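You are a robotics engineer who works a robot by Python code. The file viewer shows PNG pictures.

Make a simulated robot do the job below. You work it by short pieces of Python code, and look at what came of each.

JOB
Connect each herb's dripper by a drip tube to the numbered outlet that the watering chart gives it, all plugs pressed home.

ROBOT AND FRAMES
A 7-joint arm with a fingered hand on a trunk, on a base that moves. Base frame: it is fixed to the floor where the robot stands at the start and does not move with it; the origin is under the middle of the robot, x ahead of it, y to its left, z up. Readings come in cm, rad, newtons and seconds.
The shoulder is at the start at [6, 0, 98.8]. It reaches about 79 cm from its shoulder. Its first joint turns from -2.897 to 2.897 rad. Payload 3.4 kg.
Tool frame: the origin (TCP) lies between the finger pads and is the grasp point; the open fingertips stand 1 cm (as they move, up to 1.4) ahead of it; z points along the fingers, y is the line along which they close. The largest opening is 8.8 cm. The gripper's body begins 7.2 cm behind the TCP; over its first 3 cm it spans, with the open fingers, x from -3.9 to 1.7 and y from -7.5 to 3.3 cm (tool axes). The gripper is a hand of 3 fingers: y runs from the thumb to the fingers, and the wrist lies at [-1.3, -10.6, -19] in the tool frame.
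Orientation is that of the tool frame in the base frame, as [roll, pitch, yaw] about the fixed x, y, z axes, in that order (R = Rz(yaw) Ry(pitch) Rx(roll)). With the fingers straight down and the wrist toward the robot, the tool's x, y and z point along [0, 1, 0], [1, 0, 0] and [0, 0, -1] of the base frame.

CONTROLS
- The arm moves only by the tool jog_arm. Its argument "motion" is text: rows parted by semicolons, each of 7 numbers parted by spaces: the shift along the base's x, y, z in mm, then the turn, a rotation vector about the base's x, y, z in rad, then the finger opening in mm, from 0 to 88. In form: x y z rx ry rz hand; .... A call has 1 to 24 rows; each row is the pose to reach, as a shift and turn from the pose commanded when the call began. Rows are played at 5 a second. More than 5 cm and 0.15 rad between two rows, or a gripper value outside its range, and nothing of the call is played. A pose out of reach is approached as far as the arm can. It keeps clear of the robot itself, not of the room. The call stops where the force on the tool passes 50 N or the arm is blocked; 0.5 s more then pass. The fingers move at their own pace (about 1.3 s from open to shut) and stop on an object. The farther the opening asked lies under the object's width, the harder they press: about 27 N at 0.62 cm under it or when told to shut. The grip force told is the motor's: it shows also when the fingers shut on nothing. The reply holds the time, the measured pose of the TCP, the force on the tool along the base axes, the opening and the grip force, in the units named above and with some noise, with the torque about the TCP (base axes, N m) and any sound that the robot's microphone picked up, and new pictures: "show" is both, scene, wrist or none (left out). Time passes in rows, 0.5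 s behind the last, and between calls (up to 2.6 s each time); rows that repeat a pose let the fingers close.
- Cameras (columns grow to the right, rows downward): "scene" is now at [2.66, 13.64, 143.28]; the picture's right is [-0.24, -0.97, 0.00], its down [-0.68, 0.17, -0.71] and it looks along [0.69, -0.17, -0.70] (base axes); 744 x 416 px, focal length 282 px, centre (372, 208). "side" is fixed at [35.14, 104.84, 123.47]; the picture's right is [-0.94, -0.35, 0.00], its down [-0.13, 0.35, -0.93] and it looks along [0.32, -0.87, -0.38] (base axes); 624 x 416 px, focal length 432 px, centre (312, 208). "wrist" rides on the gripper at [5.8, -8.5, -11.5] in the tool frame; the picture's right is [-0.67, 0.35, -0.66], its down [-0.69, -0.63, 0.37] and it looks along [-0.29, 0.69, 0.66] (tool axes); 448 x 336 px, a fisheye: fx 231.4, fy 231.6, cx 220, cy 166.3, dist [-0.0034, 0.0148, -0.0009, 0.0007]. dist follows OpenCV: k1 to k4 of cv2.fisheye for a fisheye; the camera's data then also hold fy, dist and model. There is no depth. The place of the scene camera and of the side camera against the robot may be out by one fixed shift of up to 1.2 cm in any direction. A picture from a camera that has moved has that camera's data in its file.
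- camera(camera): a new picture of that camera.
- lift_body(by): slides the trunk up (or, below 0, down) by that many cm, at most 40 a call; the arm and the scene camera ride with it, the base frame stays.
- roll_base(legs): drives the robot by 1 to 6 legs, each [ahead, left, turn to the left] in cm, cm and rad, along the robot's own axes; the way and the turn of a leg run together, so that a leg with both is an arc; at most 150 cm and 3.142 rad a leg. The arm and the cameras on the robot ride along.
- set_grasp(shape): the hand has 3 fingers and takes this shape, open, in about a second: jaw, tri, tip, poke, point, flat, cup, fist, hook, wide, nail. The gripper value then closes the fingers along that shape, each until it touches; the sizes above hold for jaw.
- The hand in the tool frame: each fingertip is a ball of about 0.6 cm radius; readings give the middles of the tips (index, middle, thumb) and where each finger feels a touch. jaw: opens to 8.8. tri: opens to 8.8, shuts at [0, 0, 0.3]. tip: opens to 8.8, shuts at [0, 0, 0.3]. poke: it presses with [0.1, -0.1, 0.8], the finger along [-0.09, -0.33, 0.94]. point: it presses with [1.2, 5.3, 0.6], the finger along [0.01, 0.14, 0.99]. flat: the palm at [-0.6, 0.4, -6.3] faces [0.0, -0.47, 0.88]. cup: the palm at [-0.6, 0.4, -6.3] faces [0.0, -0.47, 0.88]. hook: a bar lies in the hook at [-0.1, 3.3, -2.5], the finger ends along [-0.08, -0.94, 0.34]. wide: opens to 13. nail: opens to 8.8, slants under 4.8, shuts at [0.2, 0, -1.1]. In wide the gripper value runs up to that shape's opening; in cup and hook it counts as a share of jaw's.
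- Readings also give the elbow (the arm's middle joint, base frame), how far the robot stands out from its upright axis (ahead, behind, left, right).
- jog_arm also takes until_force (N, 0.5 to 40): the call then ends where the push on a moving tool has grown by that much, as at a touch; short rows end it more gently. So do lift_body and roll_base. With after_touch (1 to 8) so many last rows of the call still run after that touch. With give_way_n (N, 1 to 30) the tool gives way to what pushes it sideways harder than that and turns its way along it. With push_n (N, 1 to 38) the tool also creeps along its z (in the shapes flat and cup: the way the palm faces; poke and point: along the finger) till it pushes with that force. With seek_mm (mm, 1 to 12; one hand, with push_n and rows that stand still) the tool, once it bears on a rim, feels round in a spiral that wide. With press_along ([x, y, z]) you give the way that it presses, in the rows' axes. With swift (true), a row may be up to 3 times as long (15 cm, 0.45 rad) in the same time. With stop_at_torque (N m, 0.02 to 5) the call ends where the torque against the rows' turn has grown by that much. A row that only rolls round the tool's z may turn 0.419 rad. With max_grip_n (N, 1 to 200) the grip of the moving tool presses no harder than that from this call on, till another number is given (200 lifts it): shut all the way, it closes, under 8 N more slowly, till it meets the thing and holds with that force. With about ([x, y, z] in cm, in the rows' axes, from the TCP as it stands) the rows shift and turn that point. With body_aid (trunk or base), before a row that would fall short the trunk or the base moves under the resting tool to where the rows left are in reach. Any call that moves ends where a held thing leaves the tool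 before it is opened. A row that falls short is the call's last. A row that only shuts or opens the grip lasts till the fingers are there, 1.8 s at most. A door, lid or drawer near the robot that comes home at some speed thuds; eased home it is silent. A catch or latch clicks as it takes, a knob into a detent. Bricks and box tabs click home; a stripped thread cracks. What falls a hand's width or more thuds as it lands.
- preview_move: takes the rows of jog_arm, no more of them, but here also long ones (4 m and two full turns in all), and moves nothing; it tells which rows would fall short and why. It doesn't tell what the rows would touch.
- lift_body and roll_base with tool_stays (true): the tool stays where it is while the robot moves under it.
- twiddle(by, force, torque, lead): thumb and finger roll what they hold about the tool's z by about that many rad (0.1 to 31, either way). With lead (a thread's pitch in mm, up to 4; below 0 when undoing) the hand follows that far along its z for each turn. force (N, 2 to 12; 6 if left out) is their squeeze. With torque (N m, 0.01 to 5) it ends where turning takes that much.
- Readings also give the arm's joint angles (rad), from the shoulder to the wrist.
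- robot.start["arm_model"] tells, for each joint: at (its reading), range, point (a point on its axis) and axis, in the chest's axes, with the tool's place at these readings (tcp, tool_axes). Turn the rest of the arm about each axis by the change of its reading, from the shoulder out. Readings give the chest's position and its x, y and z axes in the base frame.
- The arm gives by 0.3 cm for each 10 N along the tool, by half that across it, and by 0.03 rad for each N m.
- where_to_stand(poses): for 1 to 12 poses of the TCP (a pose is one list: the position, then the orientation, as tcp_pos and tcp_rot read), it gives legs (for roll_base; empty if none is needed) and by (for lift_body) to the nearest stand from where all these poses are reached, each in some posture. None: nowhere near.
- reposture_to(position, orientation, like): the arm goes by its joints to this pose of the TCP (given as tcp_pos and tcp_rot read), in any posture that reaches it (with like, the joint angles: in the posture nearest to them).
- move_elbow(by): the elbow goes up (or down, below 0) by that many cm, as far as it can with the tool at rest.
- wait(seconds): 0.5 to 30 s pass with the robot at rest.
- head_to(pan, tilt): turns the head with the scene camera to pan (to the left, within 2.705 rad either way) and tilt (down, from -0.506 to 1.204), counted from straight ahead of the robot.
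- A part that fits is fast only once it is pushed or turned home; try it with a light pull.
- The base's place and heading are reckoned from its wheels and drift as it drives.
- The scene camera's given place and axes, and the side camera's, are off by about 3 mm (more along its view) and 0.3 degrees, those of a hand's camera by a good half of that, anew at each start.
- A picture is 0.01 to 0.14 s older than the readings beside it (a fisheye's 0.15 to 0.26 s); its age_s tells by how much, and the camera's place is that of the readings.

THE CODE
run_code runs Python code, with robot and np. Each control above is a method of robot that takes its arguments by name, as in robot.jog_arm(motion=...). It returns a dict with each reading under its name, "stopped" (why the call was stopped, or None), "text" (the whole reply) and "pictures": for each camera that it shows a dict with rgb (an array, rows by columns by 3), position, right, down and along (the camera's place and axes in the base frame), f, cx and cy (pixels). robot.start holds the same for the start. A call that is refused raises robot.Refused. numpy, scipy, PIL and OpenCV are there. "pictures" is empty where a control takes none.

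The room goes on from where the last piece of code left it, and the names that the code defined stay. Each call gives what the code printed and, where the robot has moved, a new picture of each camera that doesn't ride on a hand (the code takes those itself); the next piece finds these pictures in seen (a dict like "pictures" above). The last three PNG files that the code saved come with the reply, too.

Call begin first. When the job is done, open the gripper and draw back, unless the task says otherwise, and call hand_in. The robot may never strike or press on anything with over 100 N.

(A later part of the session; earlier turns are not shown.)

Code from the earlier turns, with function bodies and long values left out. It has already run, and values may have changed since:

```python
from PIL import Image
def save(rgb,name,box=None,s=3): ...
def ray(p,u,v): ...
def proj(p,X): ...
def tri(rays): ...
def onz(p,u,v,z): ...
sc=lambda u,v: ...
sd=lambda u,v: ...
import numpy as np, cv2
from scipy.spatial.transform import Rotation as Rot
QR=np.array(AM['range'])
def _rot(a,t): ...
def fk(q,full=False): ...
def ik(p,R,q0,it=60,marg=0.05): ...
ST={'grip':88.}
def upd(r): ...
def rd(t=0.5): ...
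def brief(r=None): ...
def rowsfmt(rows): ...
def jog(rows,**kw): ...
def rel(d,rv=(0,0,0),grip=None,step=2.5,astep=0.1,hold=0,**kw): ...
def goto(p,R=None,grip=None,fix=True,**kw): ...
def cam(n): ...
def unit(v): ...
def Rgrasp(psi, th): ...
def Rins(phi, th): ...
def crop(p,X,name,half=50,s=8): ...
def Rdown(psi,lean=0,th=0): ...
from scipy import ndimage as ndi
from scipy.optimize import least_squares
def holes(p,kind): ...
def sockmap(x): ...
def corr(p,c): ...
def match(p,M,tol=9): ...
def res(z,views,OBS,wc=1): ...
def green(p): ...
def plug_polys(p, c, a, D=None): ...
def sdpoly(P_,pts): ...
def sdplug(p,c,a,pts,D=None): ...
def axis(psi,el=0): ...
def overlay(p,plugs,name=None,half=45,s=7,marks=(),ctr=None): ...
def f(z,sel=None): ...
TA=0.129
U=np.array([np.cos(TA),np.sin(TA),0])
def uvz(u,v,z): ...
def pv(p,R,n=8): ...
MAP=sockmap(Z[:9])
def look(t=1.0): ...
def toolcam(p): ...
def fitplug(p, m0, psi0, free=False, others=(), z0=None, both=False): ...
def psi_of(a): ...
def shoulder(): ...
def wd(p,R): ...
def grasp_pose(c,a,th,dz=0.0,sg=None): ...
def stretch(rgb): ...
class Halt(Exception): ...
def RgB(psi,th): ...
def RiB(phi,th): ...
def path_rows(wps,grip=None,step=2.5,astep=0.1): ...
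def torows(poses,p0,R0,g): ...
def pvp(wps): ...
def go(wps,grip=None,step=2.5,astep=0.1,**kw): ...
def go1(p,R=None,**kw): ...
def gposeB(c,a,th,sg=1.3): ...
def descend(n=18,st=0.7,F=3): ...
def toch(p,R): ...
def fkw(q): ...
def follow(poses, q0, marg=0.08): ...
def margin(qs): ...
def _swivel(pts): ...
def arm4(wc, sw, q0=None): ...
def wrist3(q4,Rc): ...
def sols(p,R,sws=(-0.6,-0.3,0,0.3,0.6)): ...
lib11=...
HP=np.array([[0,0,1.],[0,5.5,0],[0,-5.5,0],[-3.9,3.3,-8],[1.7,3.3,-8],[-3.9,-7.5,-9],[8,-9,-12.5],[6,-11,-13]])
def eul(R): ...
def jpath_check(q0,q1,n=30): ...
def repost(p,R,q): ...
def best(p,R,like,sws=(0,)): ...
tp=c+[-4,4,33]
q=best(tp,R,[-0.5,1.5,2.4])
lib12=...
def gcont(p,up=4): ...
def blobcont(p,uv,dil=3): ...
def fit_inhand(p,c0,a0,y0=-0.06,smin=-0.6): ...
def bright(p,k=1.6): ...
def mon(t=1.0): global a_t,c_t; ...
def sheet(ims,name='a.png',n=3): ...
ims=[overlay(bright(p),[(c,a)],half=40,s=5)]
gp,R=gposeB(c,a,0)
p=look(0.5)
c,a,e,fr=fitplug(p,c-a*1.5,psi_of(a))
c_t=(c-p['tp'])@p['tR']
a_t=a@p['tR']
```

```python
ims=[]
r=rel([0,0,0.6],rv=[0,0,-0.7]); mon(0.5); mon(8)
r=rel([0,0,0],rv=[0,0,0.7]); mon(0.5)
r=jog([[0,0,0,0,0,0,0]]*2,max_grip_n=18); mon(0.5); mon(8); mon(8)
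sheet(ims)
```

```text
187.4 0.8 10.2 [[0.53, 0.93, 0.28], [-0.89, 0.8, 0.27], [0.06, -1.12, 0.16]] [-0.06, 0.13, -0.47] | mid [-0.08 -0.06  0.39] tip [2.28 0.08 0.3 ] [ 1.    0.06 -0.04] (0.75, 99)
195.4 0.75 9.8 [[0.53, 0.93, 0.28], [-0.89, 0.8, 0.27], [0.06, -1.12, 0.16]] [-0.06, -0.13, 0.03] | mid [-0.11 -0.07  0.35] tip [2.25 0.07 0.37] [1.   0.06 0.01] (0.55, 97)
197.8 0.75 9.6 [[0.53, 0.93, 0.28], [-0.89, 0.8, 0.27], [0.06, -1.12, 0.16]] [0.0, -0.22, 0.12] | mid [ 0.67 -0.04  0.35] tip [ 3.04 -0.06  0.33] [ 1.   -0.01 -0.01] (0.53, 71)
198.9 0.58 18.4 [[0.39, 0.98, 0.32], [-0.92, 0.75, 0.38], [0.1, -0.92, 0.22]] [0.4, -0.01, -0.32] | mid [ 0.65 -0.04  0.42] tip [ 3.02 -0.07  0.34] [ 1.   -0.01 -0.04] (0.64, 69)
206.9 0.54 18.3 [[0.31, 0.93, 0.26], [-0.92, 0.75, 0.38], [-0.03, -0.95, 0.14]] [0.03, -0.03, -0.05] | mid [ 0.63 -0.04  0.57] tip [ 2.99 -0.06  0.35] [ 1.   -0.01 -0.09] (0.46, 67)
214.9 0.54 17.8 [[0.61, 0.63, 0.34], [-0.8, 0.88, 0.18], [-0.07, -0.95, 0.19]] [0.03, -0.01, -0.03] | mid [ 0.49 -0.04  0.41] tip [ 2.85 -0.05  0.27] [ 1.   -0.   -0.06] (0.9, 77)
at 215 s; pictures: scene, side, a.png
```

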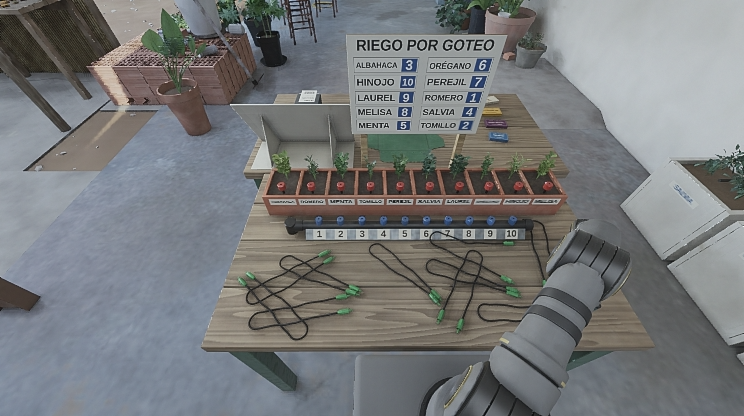

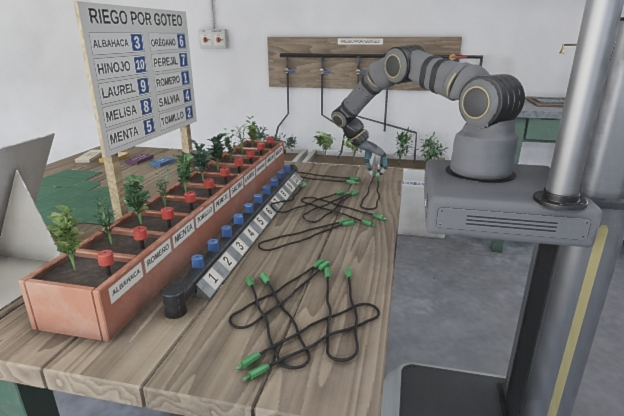

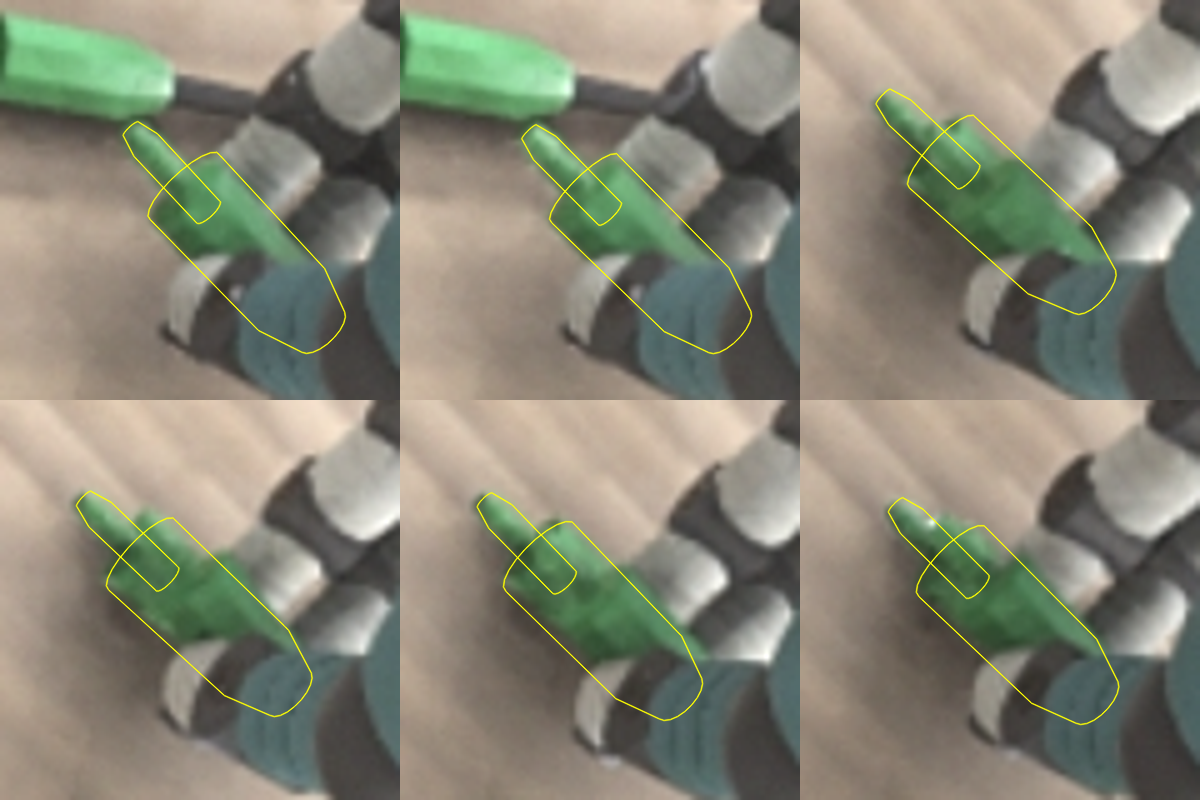

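```python
ims=[]
r=jog([[0,0,0,0,0,0,0]]*2,max_grip_n=9)
r=rel([1,0,4],step=1); c_t=np.array([1.15,-0.05,0.4]); a_t=np.array([1.,0,0]); mon(0.5); mon(3)
sheet(ims,n=2)
lib13=r'''
def jplan(wps,n=None,q0=None):
    # wps: list of (tcp position, wrist joints, swivel); interpolates the wrist joints and the tcp
    q=ST['q'].copy() if q0 is None else np.array(q0); p0,_,pts=fkw(q); sw0=_swivel(fk(q,True)[2]); w0=q[4:].copy(); out=[];qs=[]
    for p1,w1,sw1 in wps:
        p1=np.array(p1,float); w1=np.array(w1,float)
        m=int(max(2,np.ceil(np.linalg.norm(p1-p0)/2.0),np.ceil(np.abs(w1-w0).max()/0.1)))
        for i in range(1,m+1):
            t=i/m; p=p0+(p1-p0)*t; w=w0+(w1-w0)*t; sw=sw0+(sw1-sw0)*t; pc=(p-ST['cp'])@ST['cR']
            def f(x):
                pp,_,pts,_=fk(np.r_[x,w],True); return np.r_[pp-pc,20*(_swivel(pts)-sw)]
            s=least_squares(f,np.clip(q[:4],QR[:4,0]+0.031,QR[:4,1]-0.031),bounds=(QR[:4,0]+0.03,QR[:4,1]-0.03),xtol=1e-5,ftol=1e-5)
            q=np.r_[s.x,w]; pp,RR,_=fkw(q); out.append((pp,RR)); qs.append(q)
        p0,w0,sw0=p1,w1,sw1
    return out,np.array(qs)
def report(poses,qs,every=3,atool=np.array([1.,0,0])):
    for i in list(range(0,len(poses),every))+[len(poses)-1]:
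        p,R=poses[i]; X=p+HP@R.T; pts=fkw(qs[i])[2]
        print(i,p,'plug',R@atool,'low %.1f'%min(X[:,2].min(),pts[5][2]-5),qs[i])
'''
exec(lib13)
tgt=MAP['r'][8]+[0,0,7]
for phi in (TA,TA-0.3,TA-0.6):
    print(phi,wd(tgt,RiB(phi,0)),wd(tgt-[0,0,5.7],RiB(phi,0)))
    for q,sw,m in sols(tgt,RiB(phi,0),(0,)): print(q,sw,round(m,2))
```

```text
218.3 0.66 8.5 [[0.46, 0.8, 0.28], [-0.97, 0.78, 0.33], [0.13, -0.93, 0.2]] [-0.37, 0.05, -0.37] | mid [-0.16 -0.06  0.22] tip [ 2.16  0.09 -0.2 ] [ 0.98  0.06 -0.18] (0.33, 73)
221.3 0.69 9.5 [[0.46, 0.8, 0.28], [-0.97, 0.78, 0.33], [-0.01, -0.97, 0.19]] [0.04, 0.05, -0.15] | mid [-0.24 -0.05  0.31] tip [ 2.09  0.09 -0.1 ] [ 0.98  0.06 -0.17] (0.45, 72)
0.129 63.42447867127215 64.73489245057685
-0.17099999999999999 57.70429429621046 59.14158761894006
-0.471 53.387474873649296 54.93782193761991
[0.64 1.25 0.   1.01 2.22 0.93 2.24] 0 0.64
[ 0.64  1.25  0.    1.01 -0.92 -0.93 -0.91] 0 0.81
at 221 s; pictures: scene, side, a.png
```

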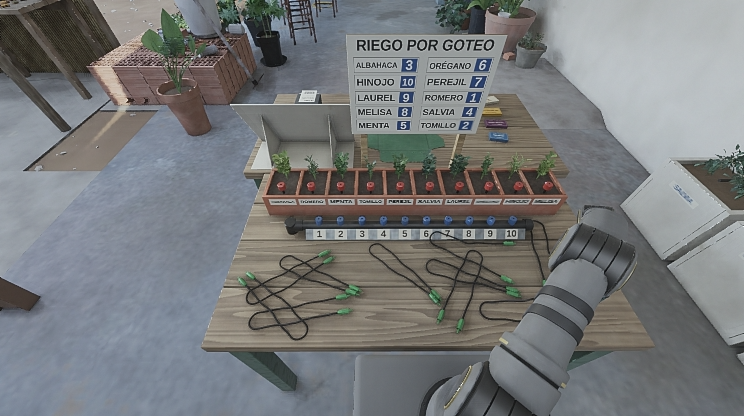

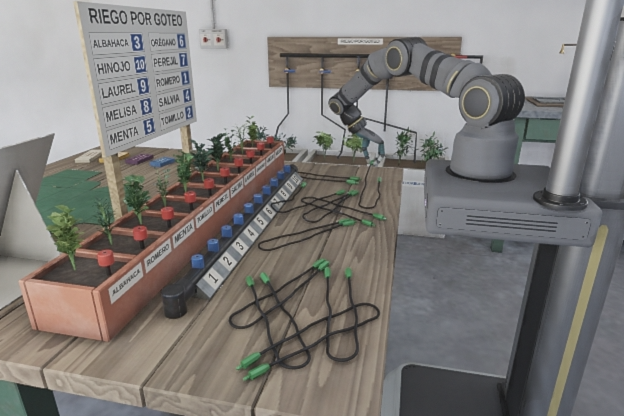

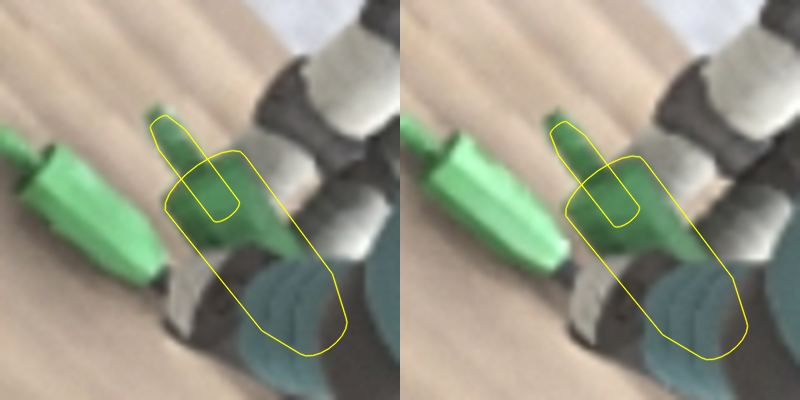

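```python
r=go1(gp+[0.6,0,0.5],R,step=1); r=descend(F=2); r=jog([[0,0,0,0,0,0,22]]*3); r=rel([0,0,5],step=1.5)
r=upd(robot.set_grasp(shape='nail')); print(r['fingertips'],r['width'])
ims=[]
for g in (48,35,23,15,10,0):
    r=jog([[0,0,0,0,0,0,g]]*3); p=look(0.5); print(g,r['width'],p['tips'].tolist())
    ims.append(np.array(Image.fromarray(bright(p,1.3)['rgb']).crop((140,120,300,280)).resize((480,480),Image.BICUBIC)))
sheet(ims)
r=jog([[0,0,0,0,0,0,23]]*3)
```

```text
[[-0.06, 4.69, 0.32], [-0.76, -0.34, -3.62], [-0.07, -4.87, 0.17]] 8.04
48 4.74 [[0.01, 3.07, -0.97], [-0.8, -0.34, -3.82], [0.08, -2.98, -1.12]]
35 3.47 [[0.15, 2.3, -1.14], [-0.8, -0.34, -3.82], [0.09, -2.35, -1.07]]
23 2.33 [[0.22, 1.81, -1.1], [-0.87, -0.32, -4.02], [0.15, -1.82, -1.25]]
15 1.47 [[0.16, 1.46, -1.09], [-0.75, -0.36, -3.83], [0.16, -1.33, -1.08]]
10 0.91 [[0.16, 1.15, -0.92], [-0.68, -0.29, -4.08], [0.11, -1.23, -1.14]]
0 0.0 [[0.28, 0.25, -1.12], [-0.7, -0.17, -4.92], [0.1, -0.49, -1.16]]
at 243 s; pictures: scene, side, a.png
```

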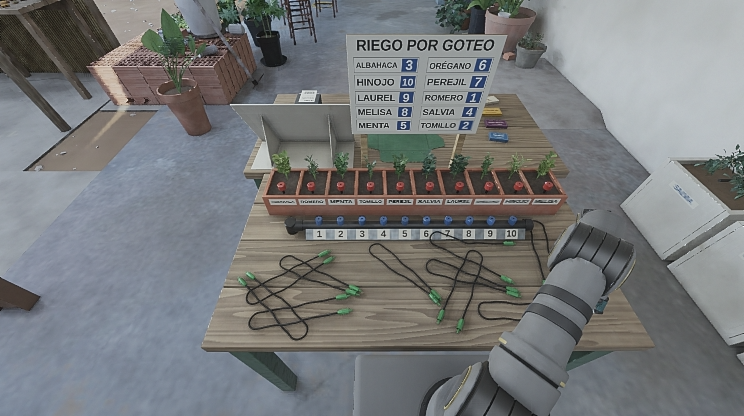

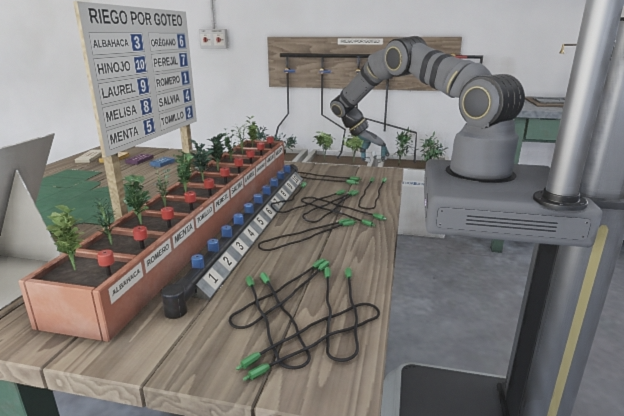

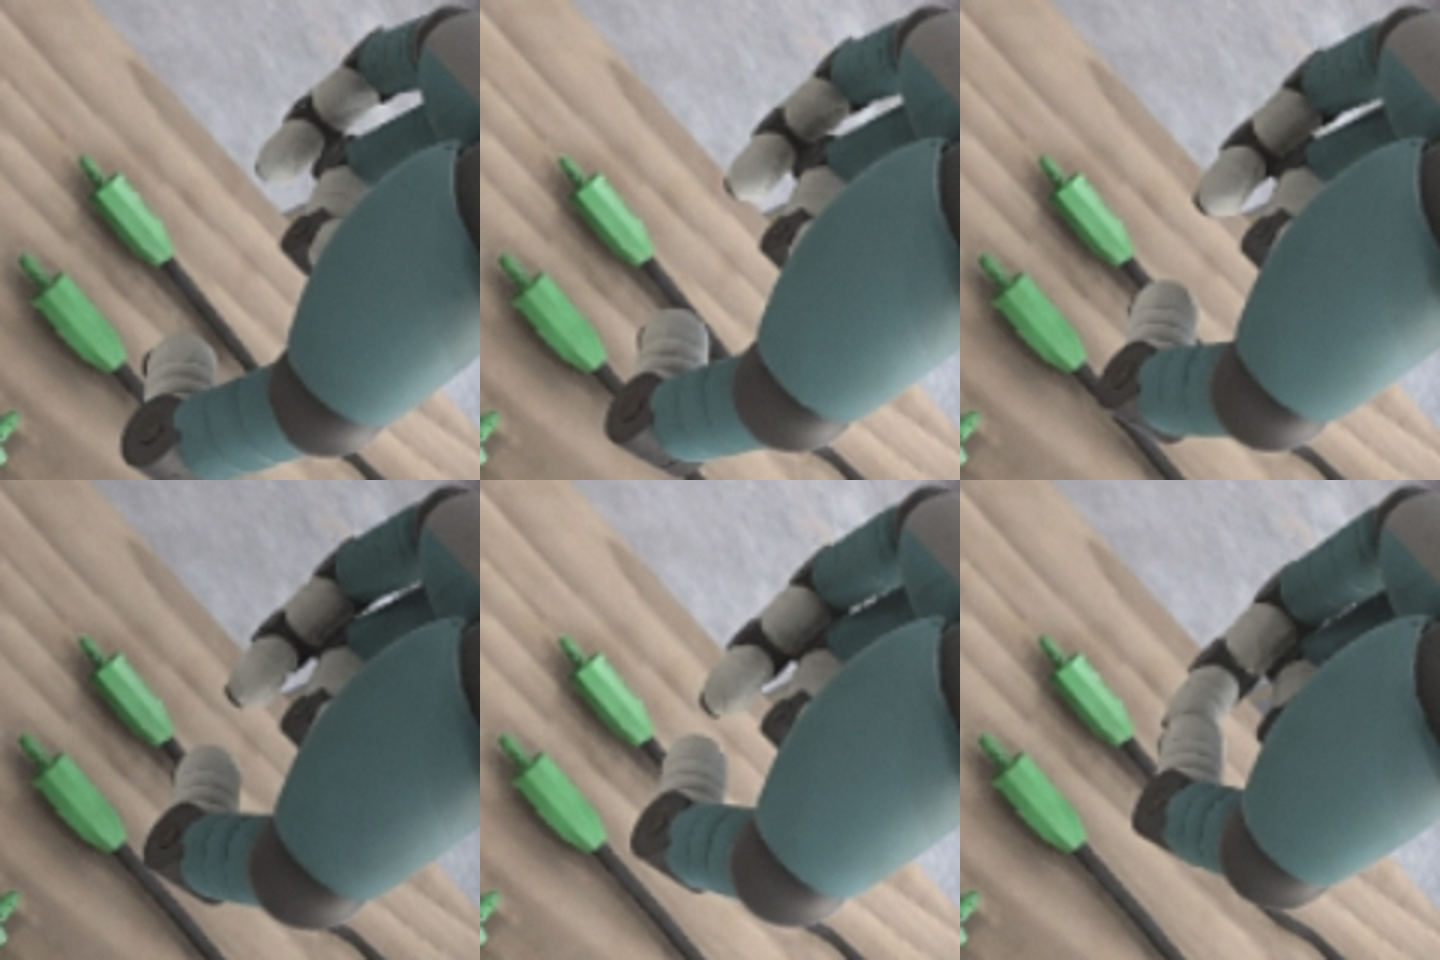

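```python
GN=np.array([0.17,-0.02,-1.1])
def gposeN(c,a,th,sg=1.4):
    R=RgB(psi_of(a),th); g=c-unit(a)*sg
    return g-R@GN,R
p=look(); c,a,e,fr=fitplug(p,c-a*1.5+[0.4,0,0],psi_of(a)); print(c,psi_of(a),e,fr)
gp,R=gposeN(c,a,0)
r=go1(gp+[0,0,1.6],R,grip=23); p=look(); c,a,e,fr=fitplug(p,c-a*1.5,psi_of(a)); print(c,psi_of(a),e,fr); ims=[overlay(bright(p),[(c,a)],half=40,s=5)]
gp,R=gposeN(c,a,0)
r=go1(gp+[0,0,0.7],R); r=descend(F=3); brief(); p=look(0.5); print('err',ST['p']-gp,ST['r']['mean force'],ST['r'].get('touch'))
c,a,e,fr=fitplug(p,c-a*1.5,psi_of(a)); print(c,psi_of(a),e,fr); ims.append(overlay(bright(p),[(c,a)],half=40,s=5))
c_t=(c-p['tp'])@p['tR']; a_t=a@p['tR']; print('tool',c_t,a_t)
r=jog([[0,0,0,0,0,0,0]]*5,max_grip_n=5,push_n=3); brief()
mon(0.5); print(ST['r'].get('touch'))
r=rel([0,0,1.5],step=0.5); mon(0.5); print(ST['r'].get('touch')); mon(8); mon(8)
sheet(ims)
```

```text
[ 63.4  -32.22  78.57] -1.5549781998657355 0.16071772614762359 0.96875
[ 63.25 -32.23  78.57] -1.549301905623293 0.28343670666906523 0.8051948051948052
{'stopped': "stopped in row 12: the force on the tool changed by as much as was asked; the commanded pose now lies on the row's line, as far along as the tool got", 'tcp_pos': [63.33, -30.58, 77.62], 'tcp_rot': [3.139, 0.001, -1.552], 'wrist_force': [0.6, -0.1, 1.3], 'moment': [0.0, -0.04, -0.01], 'width': 2.3, 'grip_force': 0.0, 'joint angles': [0.744, 1.414, -0.11, 0.763, -0.283, 1.492, 2.559]} {'touch': [[0.41, 1.53, -0.29], None, [-0.11, -3.81, -1.0]], "joints allow a turn about the tool's z of": [0.175, -1.571], 'stopped in row 12': "the force on the tool changed by as much as was asked; the commanded pose now lies on the row's line, as far along as the tool got"}
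err [0.06 0.07 0.03] [0.03, -0.32, 1.3] [[0.44, 1.49, -0.34], None, [-0.11, -3.77, -1.05]]
[ 63.28 -32.21  78.57] -1.5513257044942483 0.2518423664656506 1.0
tool [ 1.62  0.02 -1.08] [ 1.  0. -0.]
{'stopped': None, 'tcp_pos': [63.37, -30.71, 77.49], 'tcp_rot': [3.138, -0.001, -1.552], 'wrist_force': [0.2, -0.7, 2.5], 'moment': [0.01, -0.02, 0.04], 'width': 0.86, 'grip_force': 5.4, 'joint angles': [0.744, 1.422, -0.11, 0.754, -0.283, 1.494, 2.559]} {'mean force': [-0.28, -0.11, 3.1], 'touch': [[0.42, 0.72, -0.95], None, [0.15, -0.77, -1.31]], "joints allow a turn about the tool's z of": [0.175, -1.571]}
253.4 0.86 5.0 [[0.33, 0.84, -1.13], [-0.65, -0.2, -4.81], [0.17, -1.18, -1.08]] [0.08, 0.2, 3.0] | mid [ 0.27 -0.06 -1.25] tip [ 2.63 -0.03 -1.1 ] [1.   0.01 0.06] (0.14, 76)
[[0.47, 0.72, -0.99], None, [0.3, -0.76, -1.23]]
254.9 0.79 4.8 [[0.33, 0.84, -1.13], [-0.65, -0.2, -4.81], [0.17, -1.18, -1.08]] [-0.09, 0.16, -0.28] | mid [ 0.28 -0.06 -1.28] tip [ 2.64 -0.04 -1.17] [1.   0.01 0.05] (0.14, 75)
[[0.27, 0.49, -1.15], None, [0.24, -0.79, -1.29]]
262.9 0.01 5.4 [[0.43, 0.21, -1.13], [-0.65, -0.2, -4.81], [0.21, -0.69, -1.21]] [0.11, -0.02, -0.09] | mid [ 2.33 -0.06 -1.74] tip [ 3.99 -0.03 -3.42] [ 0.7   0.01 -0.71] (1.4, 61)
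270.9 0.01 5.5 [[0.43, 0.21, -1.13], [-0.65, -0.2, -4.81], [0.21, -0.69, -1.21]] [0.01, -0.01, -0.11] | mid [ 3.06 -0.06 -1.73] tip [ 4.17 -0.06 -3.82] [ 0.47 -0.   -0.88] (2.01, 60)
at 271 s; pictures: scene, side, a.png
```

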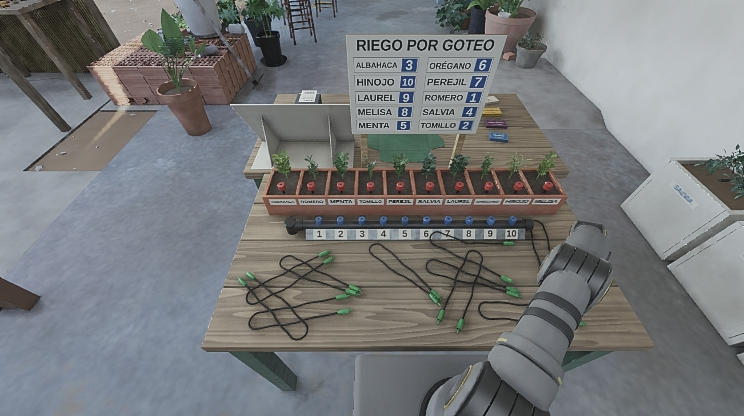

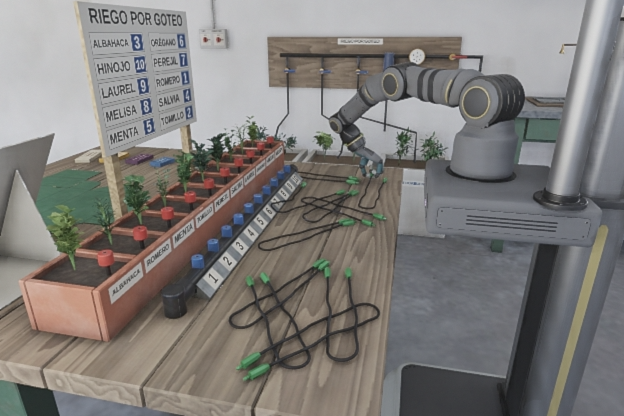

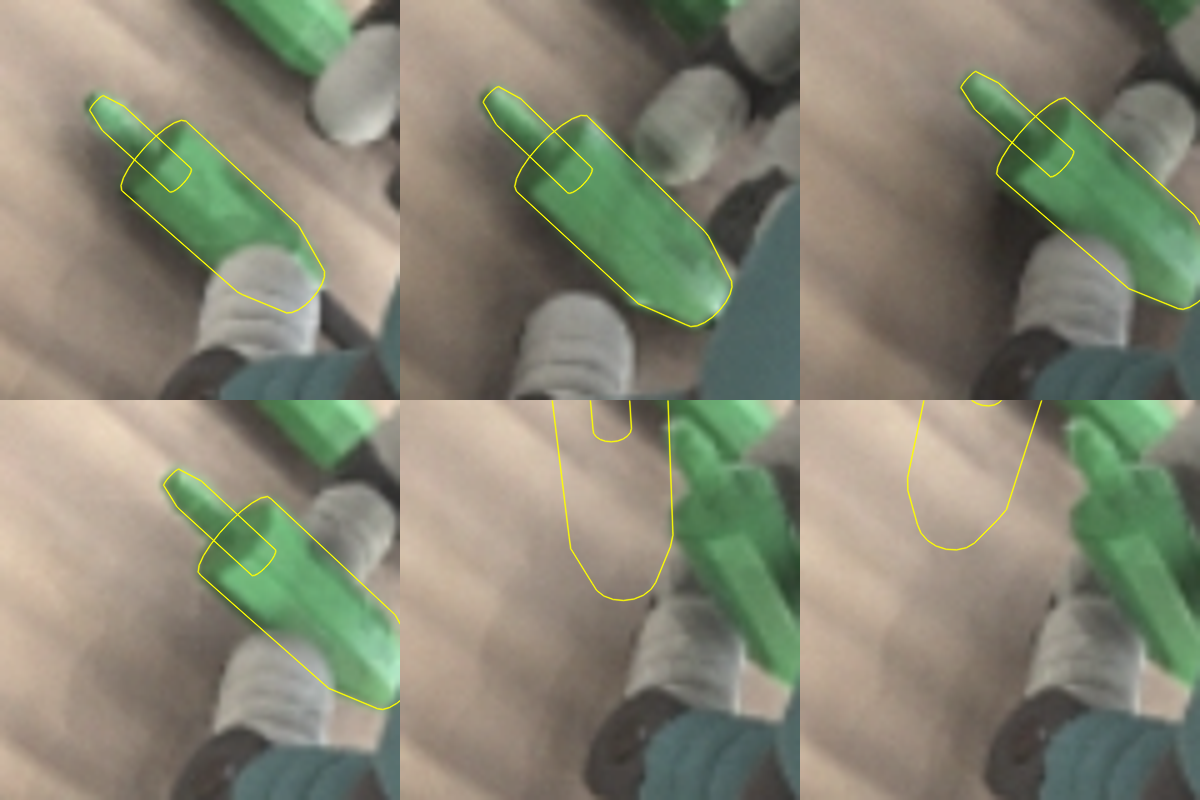

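```python
r=descend(n=20,st=1.0,F=2); brief()
r=jog([[0,0,1,0,0,0,8],[0,0,1,0,0,0,15],[0,0,1,0,0,0,23],[0,0,1,0,0,0,23],[0,0,1,0,0,0,23]]); p=look(0.5); i1=overlay(bright(p),[],half=70,s=5,ctr=ST['p'])
r=rel([0,0,6],step=1.0)
r=upd(robot.set_grasp(shape='jaw')); ST['grip']=88
r=jog([[0,0,0,0,0,0,22]]*3); p=look(); i2=overlay(bright(p),[],half=70,s=5,ctr=c)
sheet([i1,i2],n=2)
```

```text
{'stopped': "stopped in row 16: the force on the tool changed by as much as was asked; the commanded pose now lies on the row's line, as far along as the tool got", 'tcp_pos': [63.44, -30.57, 77.46], 'tcp_rot': [3.138, 0.001, -1.552], 'wrist_force': [0.7, 0.2, 1.1], 'moment': [0.0, 0.01, 0.02], 'width': 0.01, 'grip_force': 5.3, 'joint angles': [0.74, 1.421, -0.115, 0.757, -0.276, 1.492, 2.559]} {'touch': [None, [-0.62, -0.03, -2.6], None], "joints allow a turn about the tool's z of": [0.175, -1.571], 'stopped in row 16': "the force on the tool changed by as much as was asked; the commanded pose now lies on the row's line, as far along as the tool got"}
at 282 s; pictures: scene, side, a.png
```

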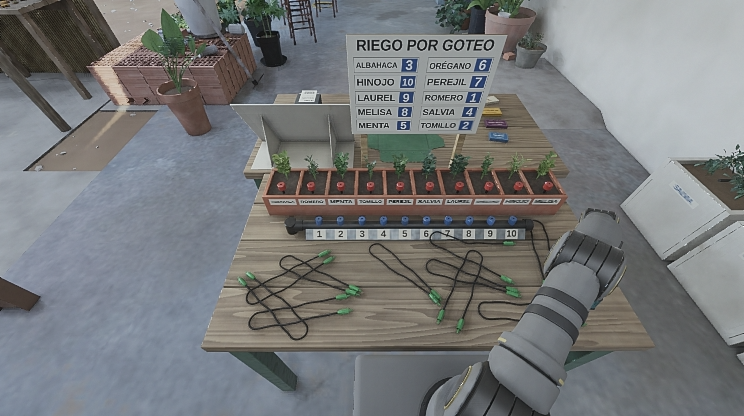

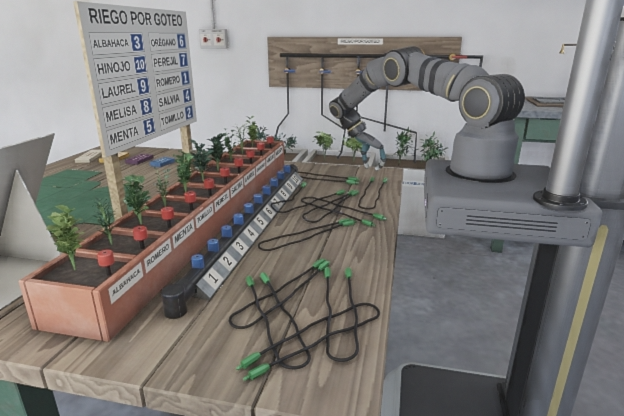

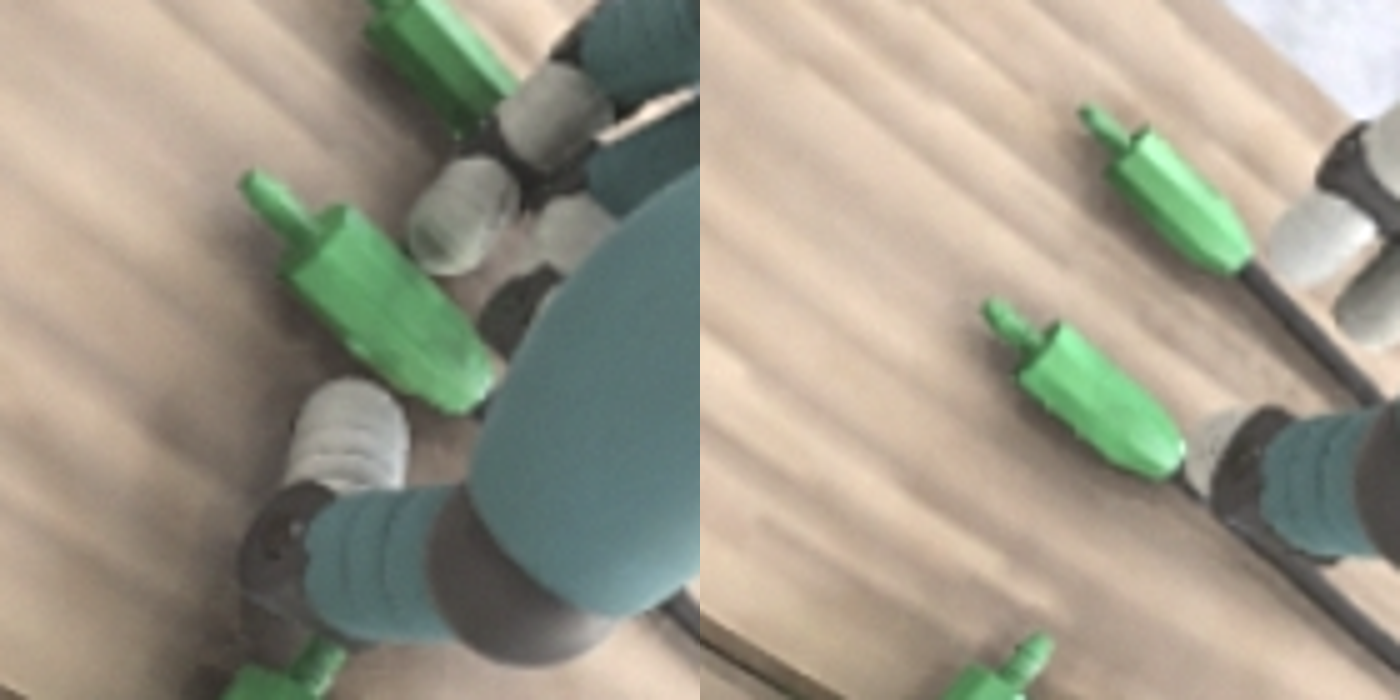

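```python
r=upd(robot.lift_body(by=-9,tool_stays=True)); brief(); p=look()
c,a,e,fr=fitplug(p,c-a*1.5,psi_of(a)); print(c,psi_of(a),e,fr)
gp,R=gposeB(c,a,0)
for q,sw,m in sols(gp,R,(0,)): print(q,sw,round(m,2))
qg=best(gp,R,ST['q'][4:])
phi=TA-0.55; Ri=RiB(phi,0); tgt=MAP['r'][8]+[0,0,6]-axis(phi)*3
qi=best(tgt,Ri,[2.2,0.9,2.2]); print(qi,wd(MAP['r'][8]+[0,0,1.2],Ri))
poses,qs=jplan([(gp+[1,0,9],qg[4:],0),(uvz(76,-34,96),(qg[4:]+qi[4:])/2,0),(tgt,qi[4:],0)],q0=qg)
report(poses,qs)
```

```text
{'stopped': None, 'tcp_pos': [63.31, -30.57, 83.46], 'tcp_rot': [3.139, 0.001, -1.552], 'wrist_force': [-0.5, 0.0, 0.6], 'moment': [-0.01, -0.03, 0.03], 'width': 2.18, 'grip_force': 0.0, 'joint angles': [0.719, 1.03, -0.134, 0.976, -0.29, 1.648, 2.484]} {}
[ 63.44 -32.45  78.57] -1.5425991813146411 0.11000577410842587 0.9922480620155039
[ 0.8   1.13  0.    0.94 -0.4   1.59  2.54] 0 0.42
[ 0.8   1.13  0.    0.94  2.74 -1.59 -0.6 ] 0 0.12
[0.67 0.95 0.   1.29 2.14 0.97 2.29] 53.44357660986828
0 [ 63.53 -31.14  80.67] plug [ 0.03 -1.    0.01] low 79.7 [ 0.79  1.08  0.    0.97 -0.4   1.59  2.54]
3 [ 64.14 -31.15  86.07] plug [ 0.04 -1.    0.06] low 85.1 [ 0.79  0.92  0.    1.06 -0.4   1.59  2.54]
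6 [ 66.71 -30.05  89.12] plug [-0.04 -1.   -0.02] low 87.6 [ 0.82  0.82  0.    1.08 -0.2   1.54  2.52]
9 [ 70.26 -28.38  91.  ] plug [-0.13 -0.97 -0.18] low 88.2 [0.88 0.77 0.   1.1  0.09 1.47 2.5 ]
12 [ 73.82 -26.72  92.87] plug [-0.17 -0.91 -0.37] low 89.3 [0.92 0.73 0.   1.14 0.38 1.4  2.47]
15 [ 77.37 -25.05  94.75] plug [-0.18 -0.81 -0.55] low 91.0 [0.94 0.72 0.   1.21 0.68 1.33 2.44]
18 [ 80.99 -23.62  96.04] plug [-0.17 -0.68 -0.72] low 92.6 [0.93 0.73 0.   1.27 0.97 1.25 2.41]
21 [ 84.72 -22.65  96.17] plug [-0.15 -0.51 -0.85] low 93.4 [0.9  0.77 0.   1.32 1.26 1.18 2.38]
24 [ 88.46 -21.68  96.3 ] plug [-0.11 -0.33 -0.94] low 92.8 [0.84 0.82 0.   1.35 1.56 1.11 2.35]
27 [ 92.19 -20.7   96.43] plug [-0.07 -0.16 -0.98] low 90.3 [0.76 0.88 0.   1.34 1.85 1.04 2.32]
30 [ 95.93 -19.73  96.56] plug [-0. -0. -1.] low 88.6 [0.67 0.95 0.   1.29 2.14 0.97 2.29]
30 [ 95.93 -19.73  96.56] plug [-0. -0. -1.] low 88.6 [0.67 0.95 0.   1.29 2.14 0.97 2.29]
at 285 s; pictures: scene, side
```

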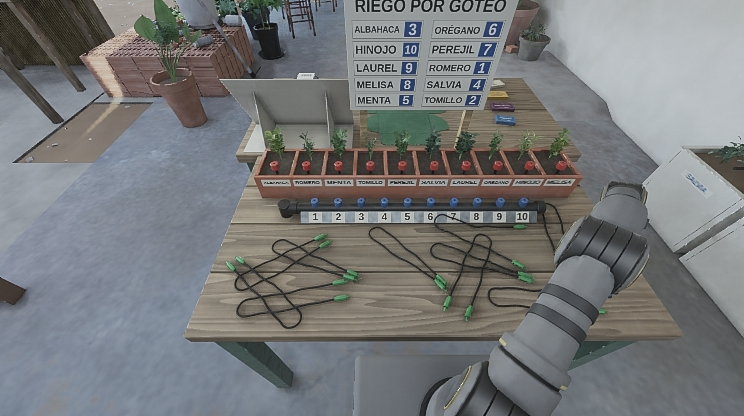

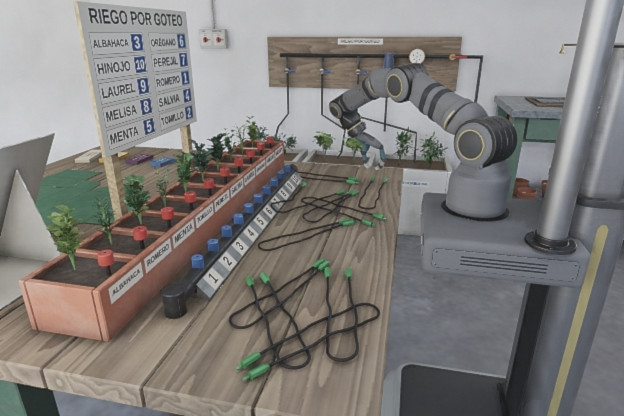

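```python
lib14=r'''
def runposes(poses,grip=None,chunk=20,**kw):
    g=ST['grip'] if grip is None else grip; p0,R0=ST['p'],ST['R']; poses=list(poses)
    while poses:
        ch,poses=poses[:chunk],poses[chunk:]
        r=jog(torows(ch,p0,R0,g),**kw); p0,R0=ch[-1]
        if r['stopped']: brief(); raise Halt(r['stopped'])
        e=p0-ST['p']; er=Rot.from_matrix(R0@ST['R'].T).magnitude()
        if np.linalg.norm(e)>1.2 or er>0.07: brief(); raise Halt('short %s %.2f'%(e,er))
    return r
def pickB(c,a,th=0.0,F=5,push=4,sg=1.45,op=22):
    global ims,c_t,a_t
    gp,R=gposeB(c,a,th,sg)
    r=go1(gp+[0,0,1.8],R,grip=op); p=look(); c,a,e,fr=fitplug(p,c-a*1.5,psi_of(a)); print('fit',c,round(psi_of(a),3),round(e,2),round(fr,2))
    gp,R=gposeB(c,a,th,sg)
    r=go1(gp+[0,0,0.6],R); p=look(); c,a,e,fr=fitplug(p,c-a*1.5,psi_of(a)); gp,R=gposeB(c,a,th,sg); print('err',ST['p']-gp,round(e,2),round(fr,2))
    d=gp-ST['p']; rv=Rot.from_matrix(R@ST['R'].T).as_rotvec()
    r=jog([[d[0]*10,d[1]*10,-0.7*(i+1),*rv,op] for i in range(16)],until_force=2.5)
    p=look(0.5); c,a,e,fr=fitplug(p,c-a*1.5,psi_of(a)); c_t=(c-p['tp'])@p['tR']; a_t=a@p['tR']
    print('down',ST['p']-gp,'tool',c_t,a_t,ST['r'].get('touch')); ims=[overlay(bright(p,1.3),[(c,a)],half=40,s=5)]
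    r=jog([[0,0,0,0,0,0,op]]*3+[[0,0,0,0,0,0,0]]*4,max_grip_n=F,push_n=push); print(r['width'],r['grip_force'],r.get('touch'),r['stopped'],ST['p']-gp)
    return c,a
'''
exec(lib14)
c,a=pickB(c,a); mon(0.5)
poses,qs=jplan([(gp+[1,0,9],qg[4:],0),(uvz(76,-34,96),(qg[4:]+qi[4:])/2,0),(tgt,qi[4:],0)],q0=ST['q'])
r=rel([0,0,1.5],step=0.6); mon(0.5)
runposes(poses[:11]); mon(0.5)
sheet(ims,n=2)
```

```text
fit [ 63.3  -32.32  78.57] -1.554 0.32 0.74
err [0.04 0.18 0.56] 0.23 0.77
down [-0.08  0.17  0.03] tool [ 1.42 -0.15  0.33] [ 1. -0. -0.] [None, None, [0.35, -1.96, 1.0]]
0.72 4.9 [[0.54, 0.51, 0.32], [-0.79, 0.42, 0.3], [0.11, -1.14, 0.75]] None [0.13 0.06 0.05]
294.9 0.7 5.0 [[0.52, 0.94, 0.32], [-0.91, 0.77, 0.28], [0.05, -1.29, 0.28]] [1.56, 0.08, 3.58] | mid [ 0.04 -0.07  0.57] tip [2.41 0.   0.6 ] [1.   0.03 0.02] (0.2, 68)
296.4 0.65 5.2 [[0.52, 0.94, 0.32], [-0.91, 0.77, 0.28], [0.0, -1.18, 0.28]] [0.12, -0.32, 0.46] | mid [ 0.05 -0.07  0.51] tip [2.42 0.   0.52] [1.   0.03 0.01] (0.21, 68)
299.7 0.71 3.5 [[0.52, 0.94, 0.32], [-0.91, 0.77, 0.28], [0.0, -1.18, 0.28]] [0.07, 0.23, 0.15] | mid [ 0.07 -0.06  0.53] tip [ 2.43 -0.02  0.32] [ 1.    0.02 -0.09] (0.15, 66)
at 300 s; pictures: scene, side, a.png
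```

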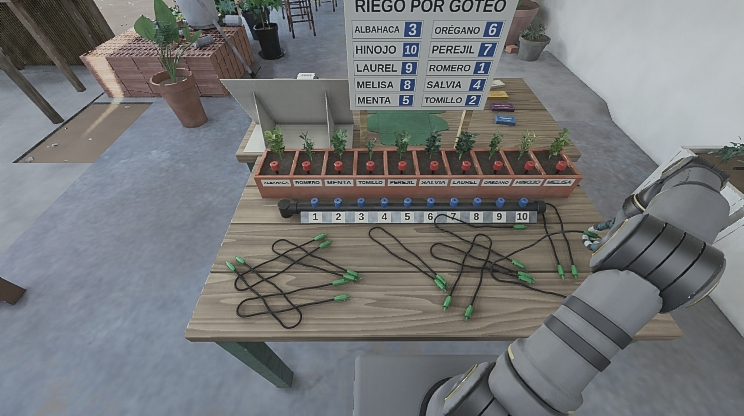

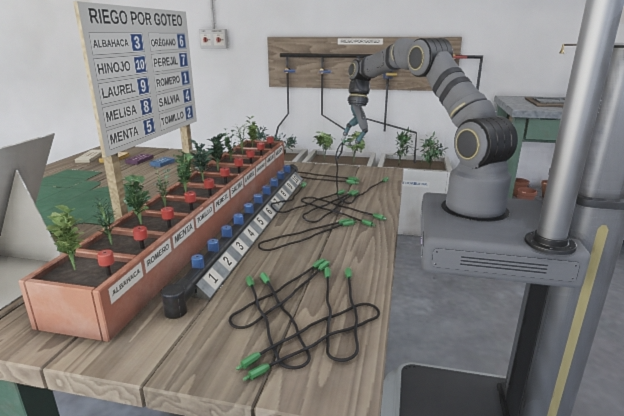

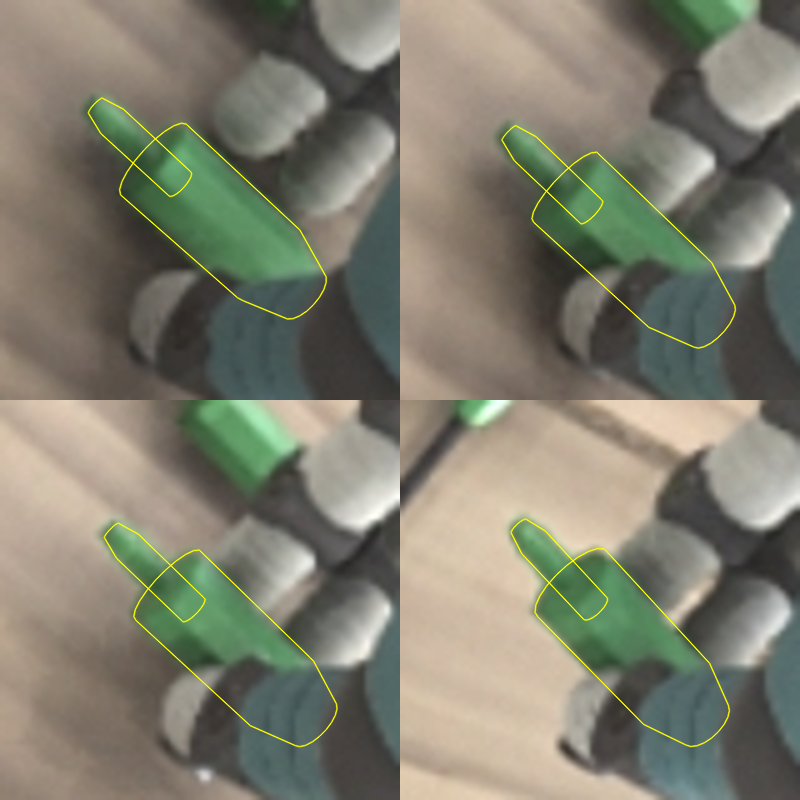

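```python
ims=[]
runposes(poses[11:21]); mon(0.5)
runposes(poses[21:]); mon(0.5); p=ST['w']
sheet(ims,n=2); save(p['rgb'],'b.png',None,3)
```

```text
302.9 0.61 3.4 [[0.52, 0.94, 0.32], [-0.91, 0.77, 0.28], [0.09, -1.17, 0.29]] [0.07, -0.04, -0.33] | mid [ 0.07 -0.06  0.64] tip [ 2.18 -0.14 -0.44] [ 0.89 -0.04 -0.46] (0.18, 63)
306.0 0.56 4.2 [[0.52, 1.04, 0.41], [-0.9, 0.48, 0.18], [-0.13, -0.92, 0.15]] [-0.25, 0.2, -0.09] | mid [-0.17 -0.05  0.62] tip [ 1.52 -0.06 -1.04] [ 0.71 -0.   -0.7 ] (0.86, 53)
at 306 s; pictures: scene, side, a.png, b.png
```

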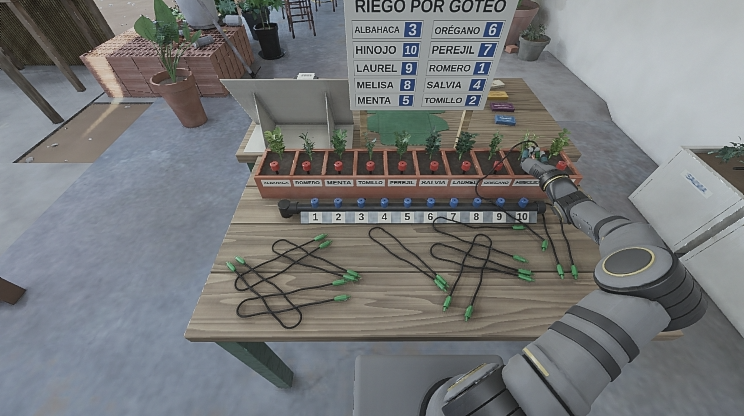

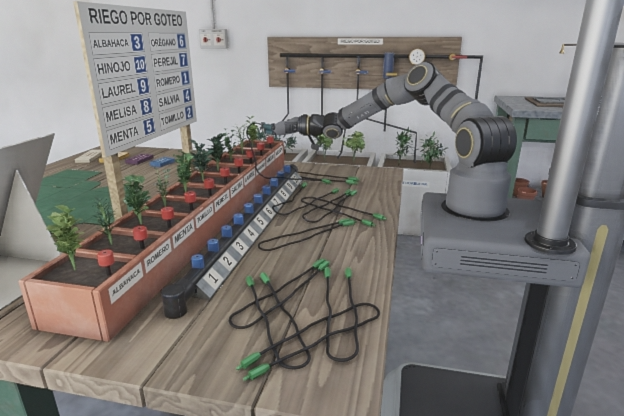

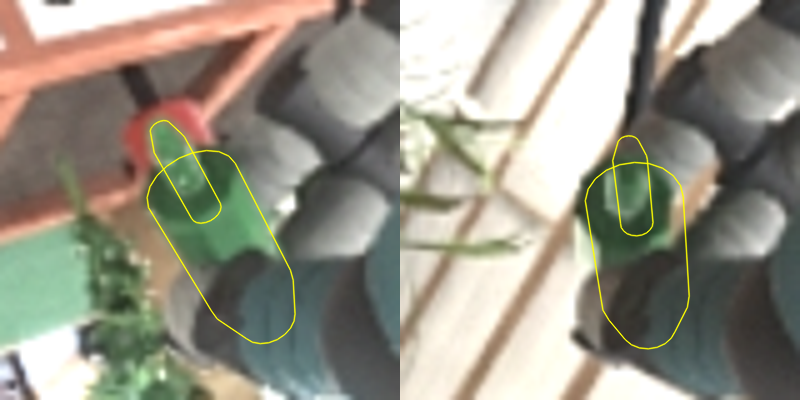

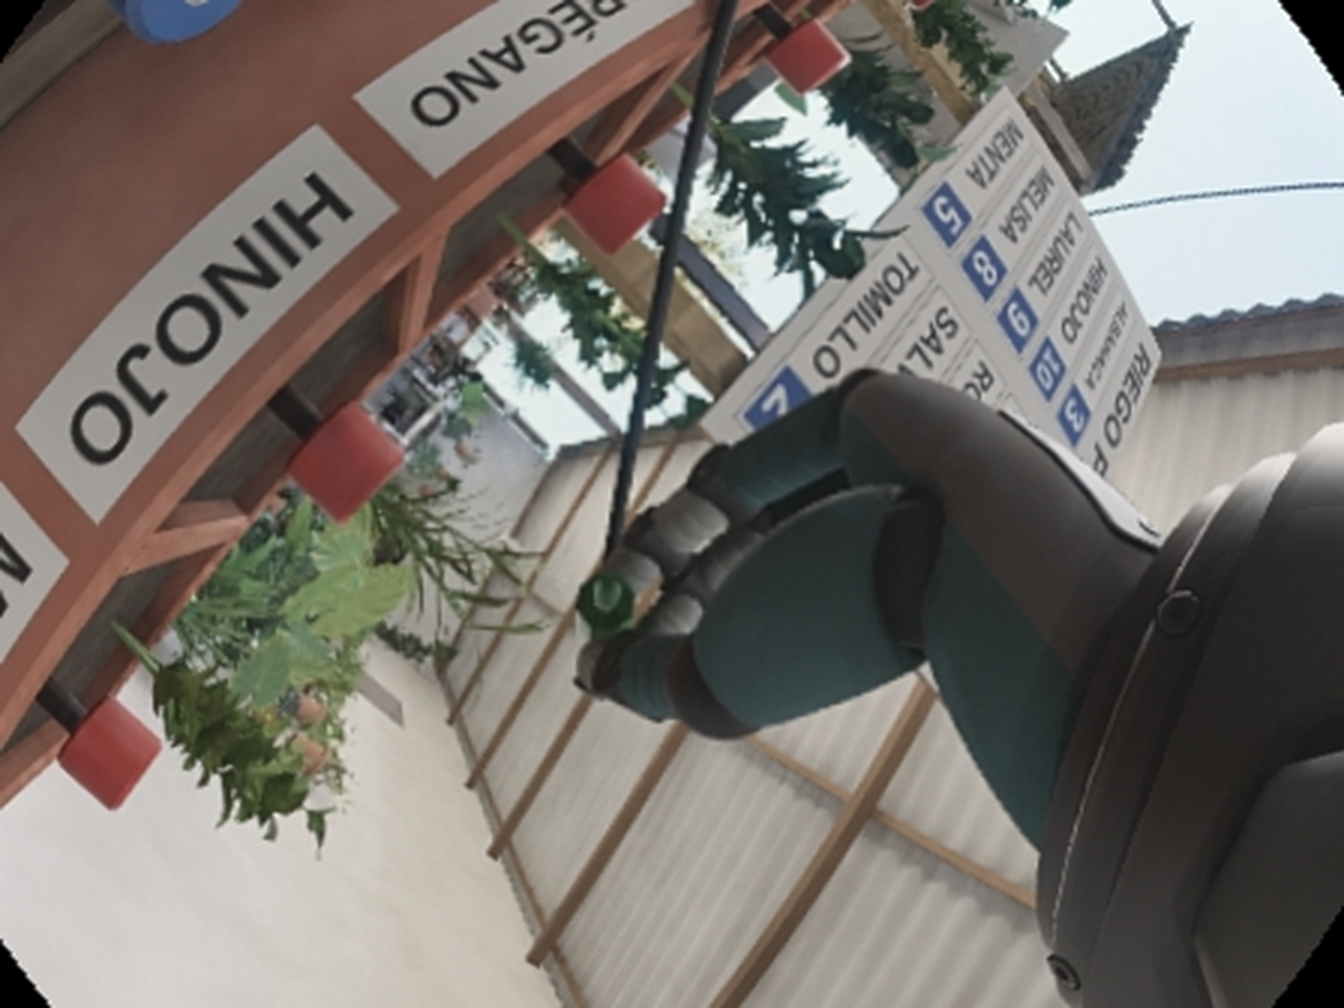

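```python
ims=[]
SDp=cam('side'); SCp=cam('scene')
crop(SDp,[88,-20,90],'b.png',60,8); crop(SCp,[85,-20,86],'c.png',60,8)
try:
    runposes(poses[::-1][1:-1]); mon(0.5)
    r=descend(n=20,st=2,F=2); mon(0.5)
except Halt as e: print(e)
sheet(ims,n=2)
```

```text
317.3 0.47 5.3 [[0.52, 1.04, 0.41], [-0.87, 0.45, 0.35], [-0.01, -0.96, 0.25]] [0.15, -0.2, -0.15] | mid [ 0.33 -0.06  0.47] tip [ 1.81 -0.09 -1.38] [ 0.62 -0.01 -0.78] (0.19, 31)
321.2 0.0 4.8 [[0.51, 0.09, 0.33], [-0.93, 0.13, 0.2], [-0.17, -0.53, 0.27]] [0.04, 0.02, 0.15] | mid [ 0.25 -0.06 -1.63] tip [ 2.49 -0.04 -0.86] [0.95 0.01 0.32] (2.56, 81)
at 321 s; pictures: scene, side, b.png, c.png, a.png
```

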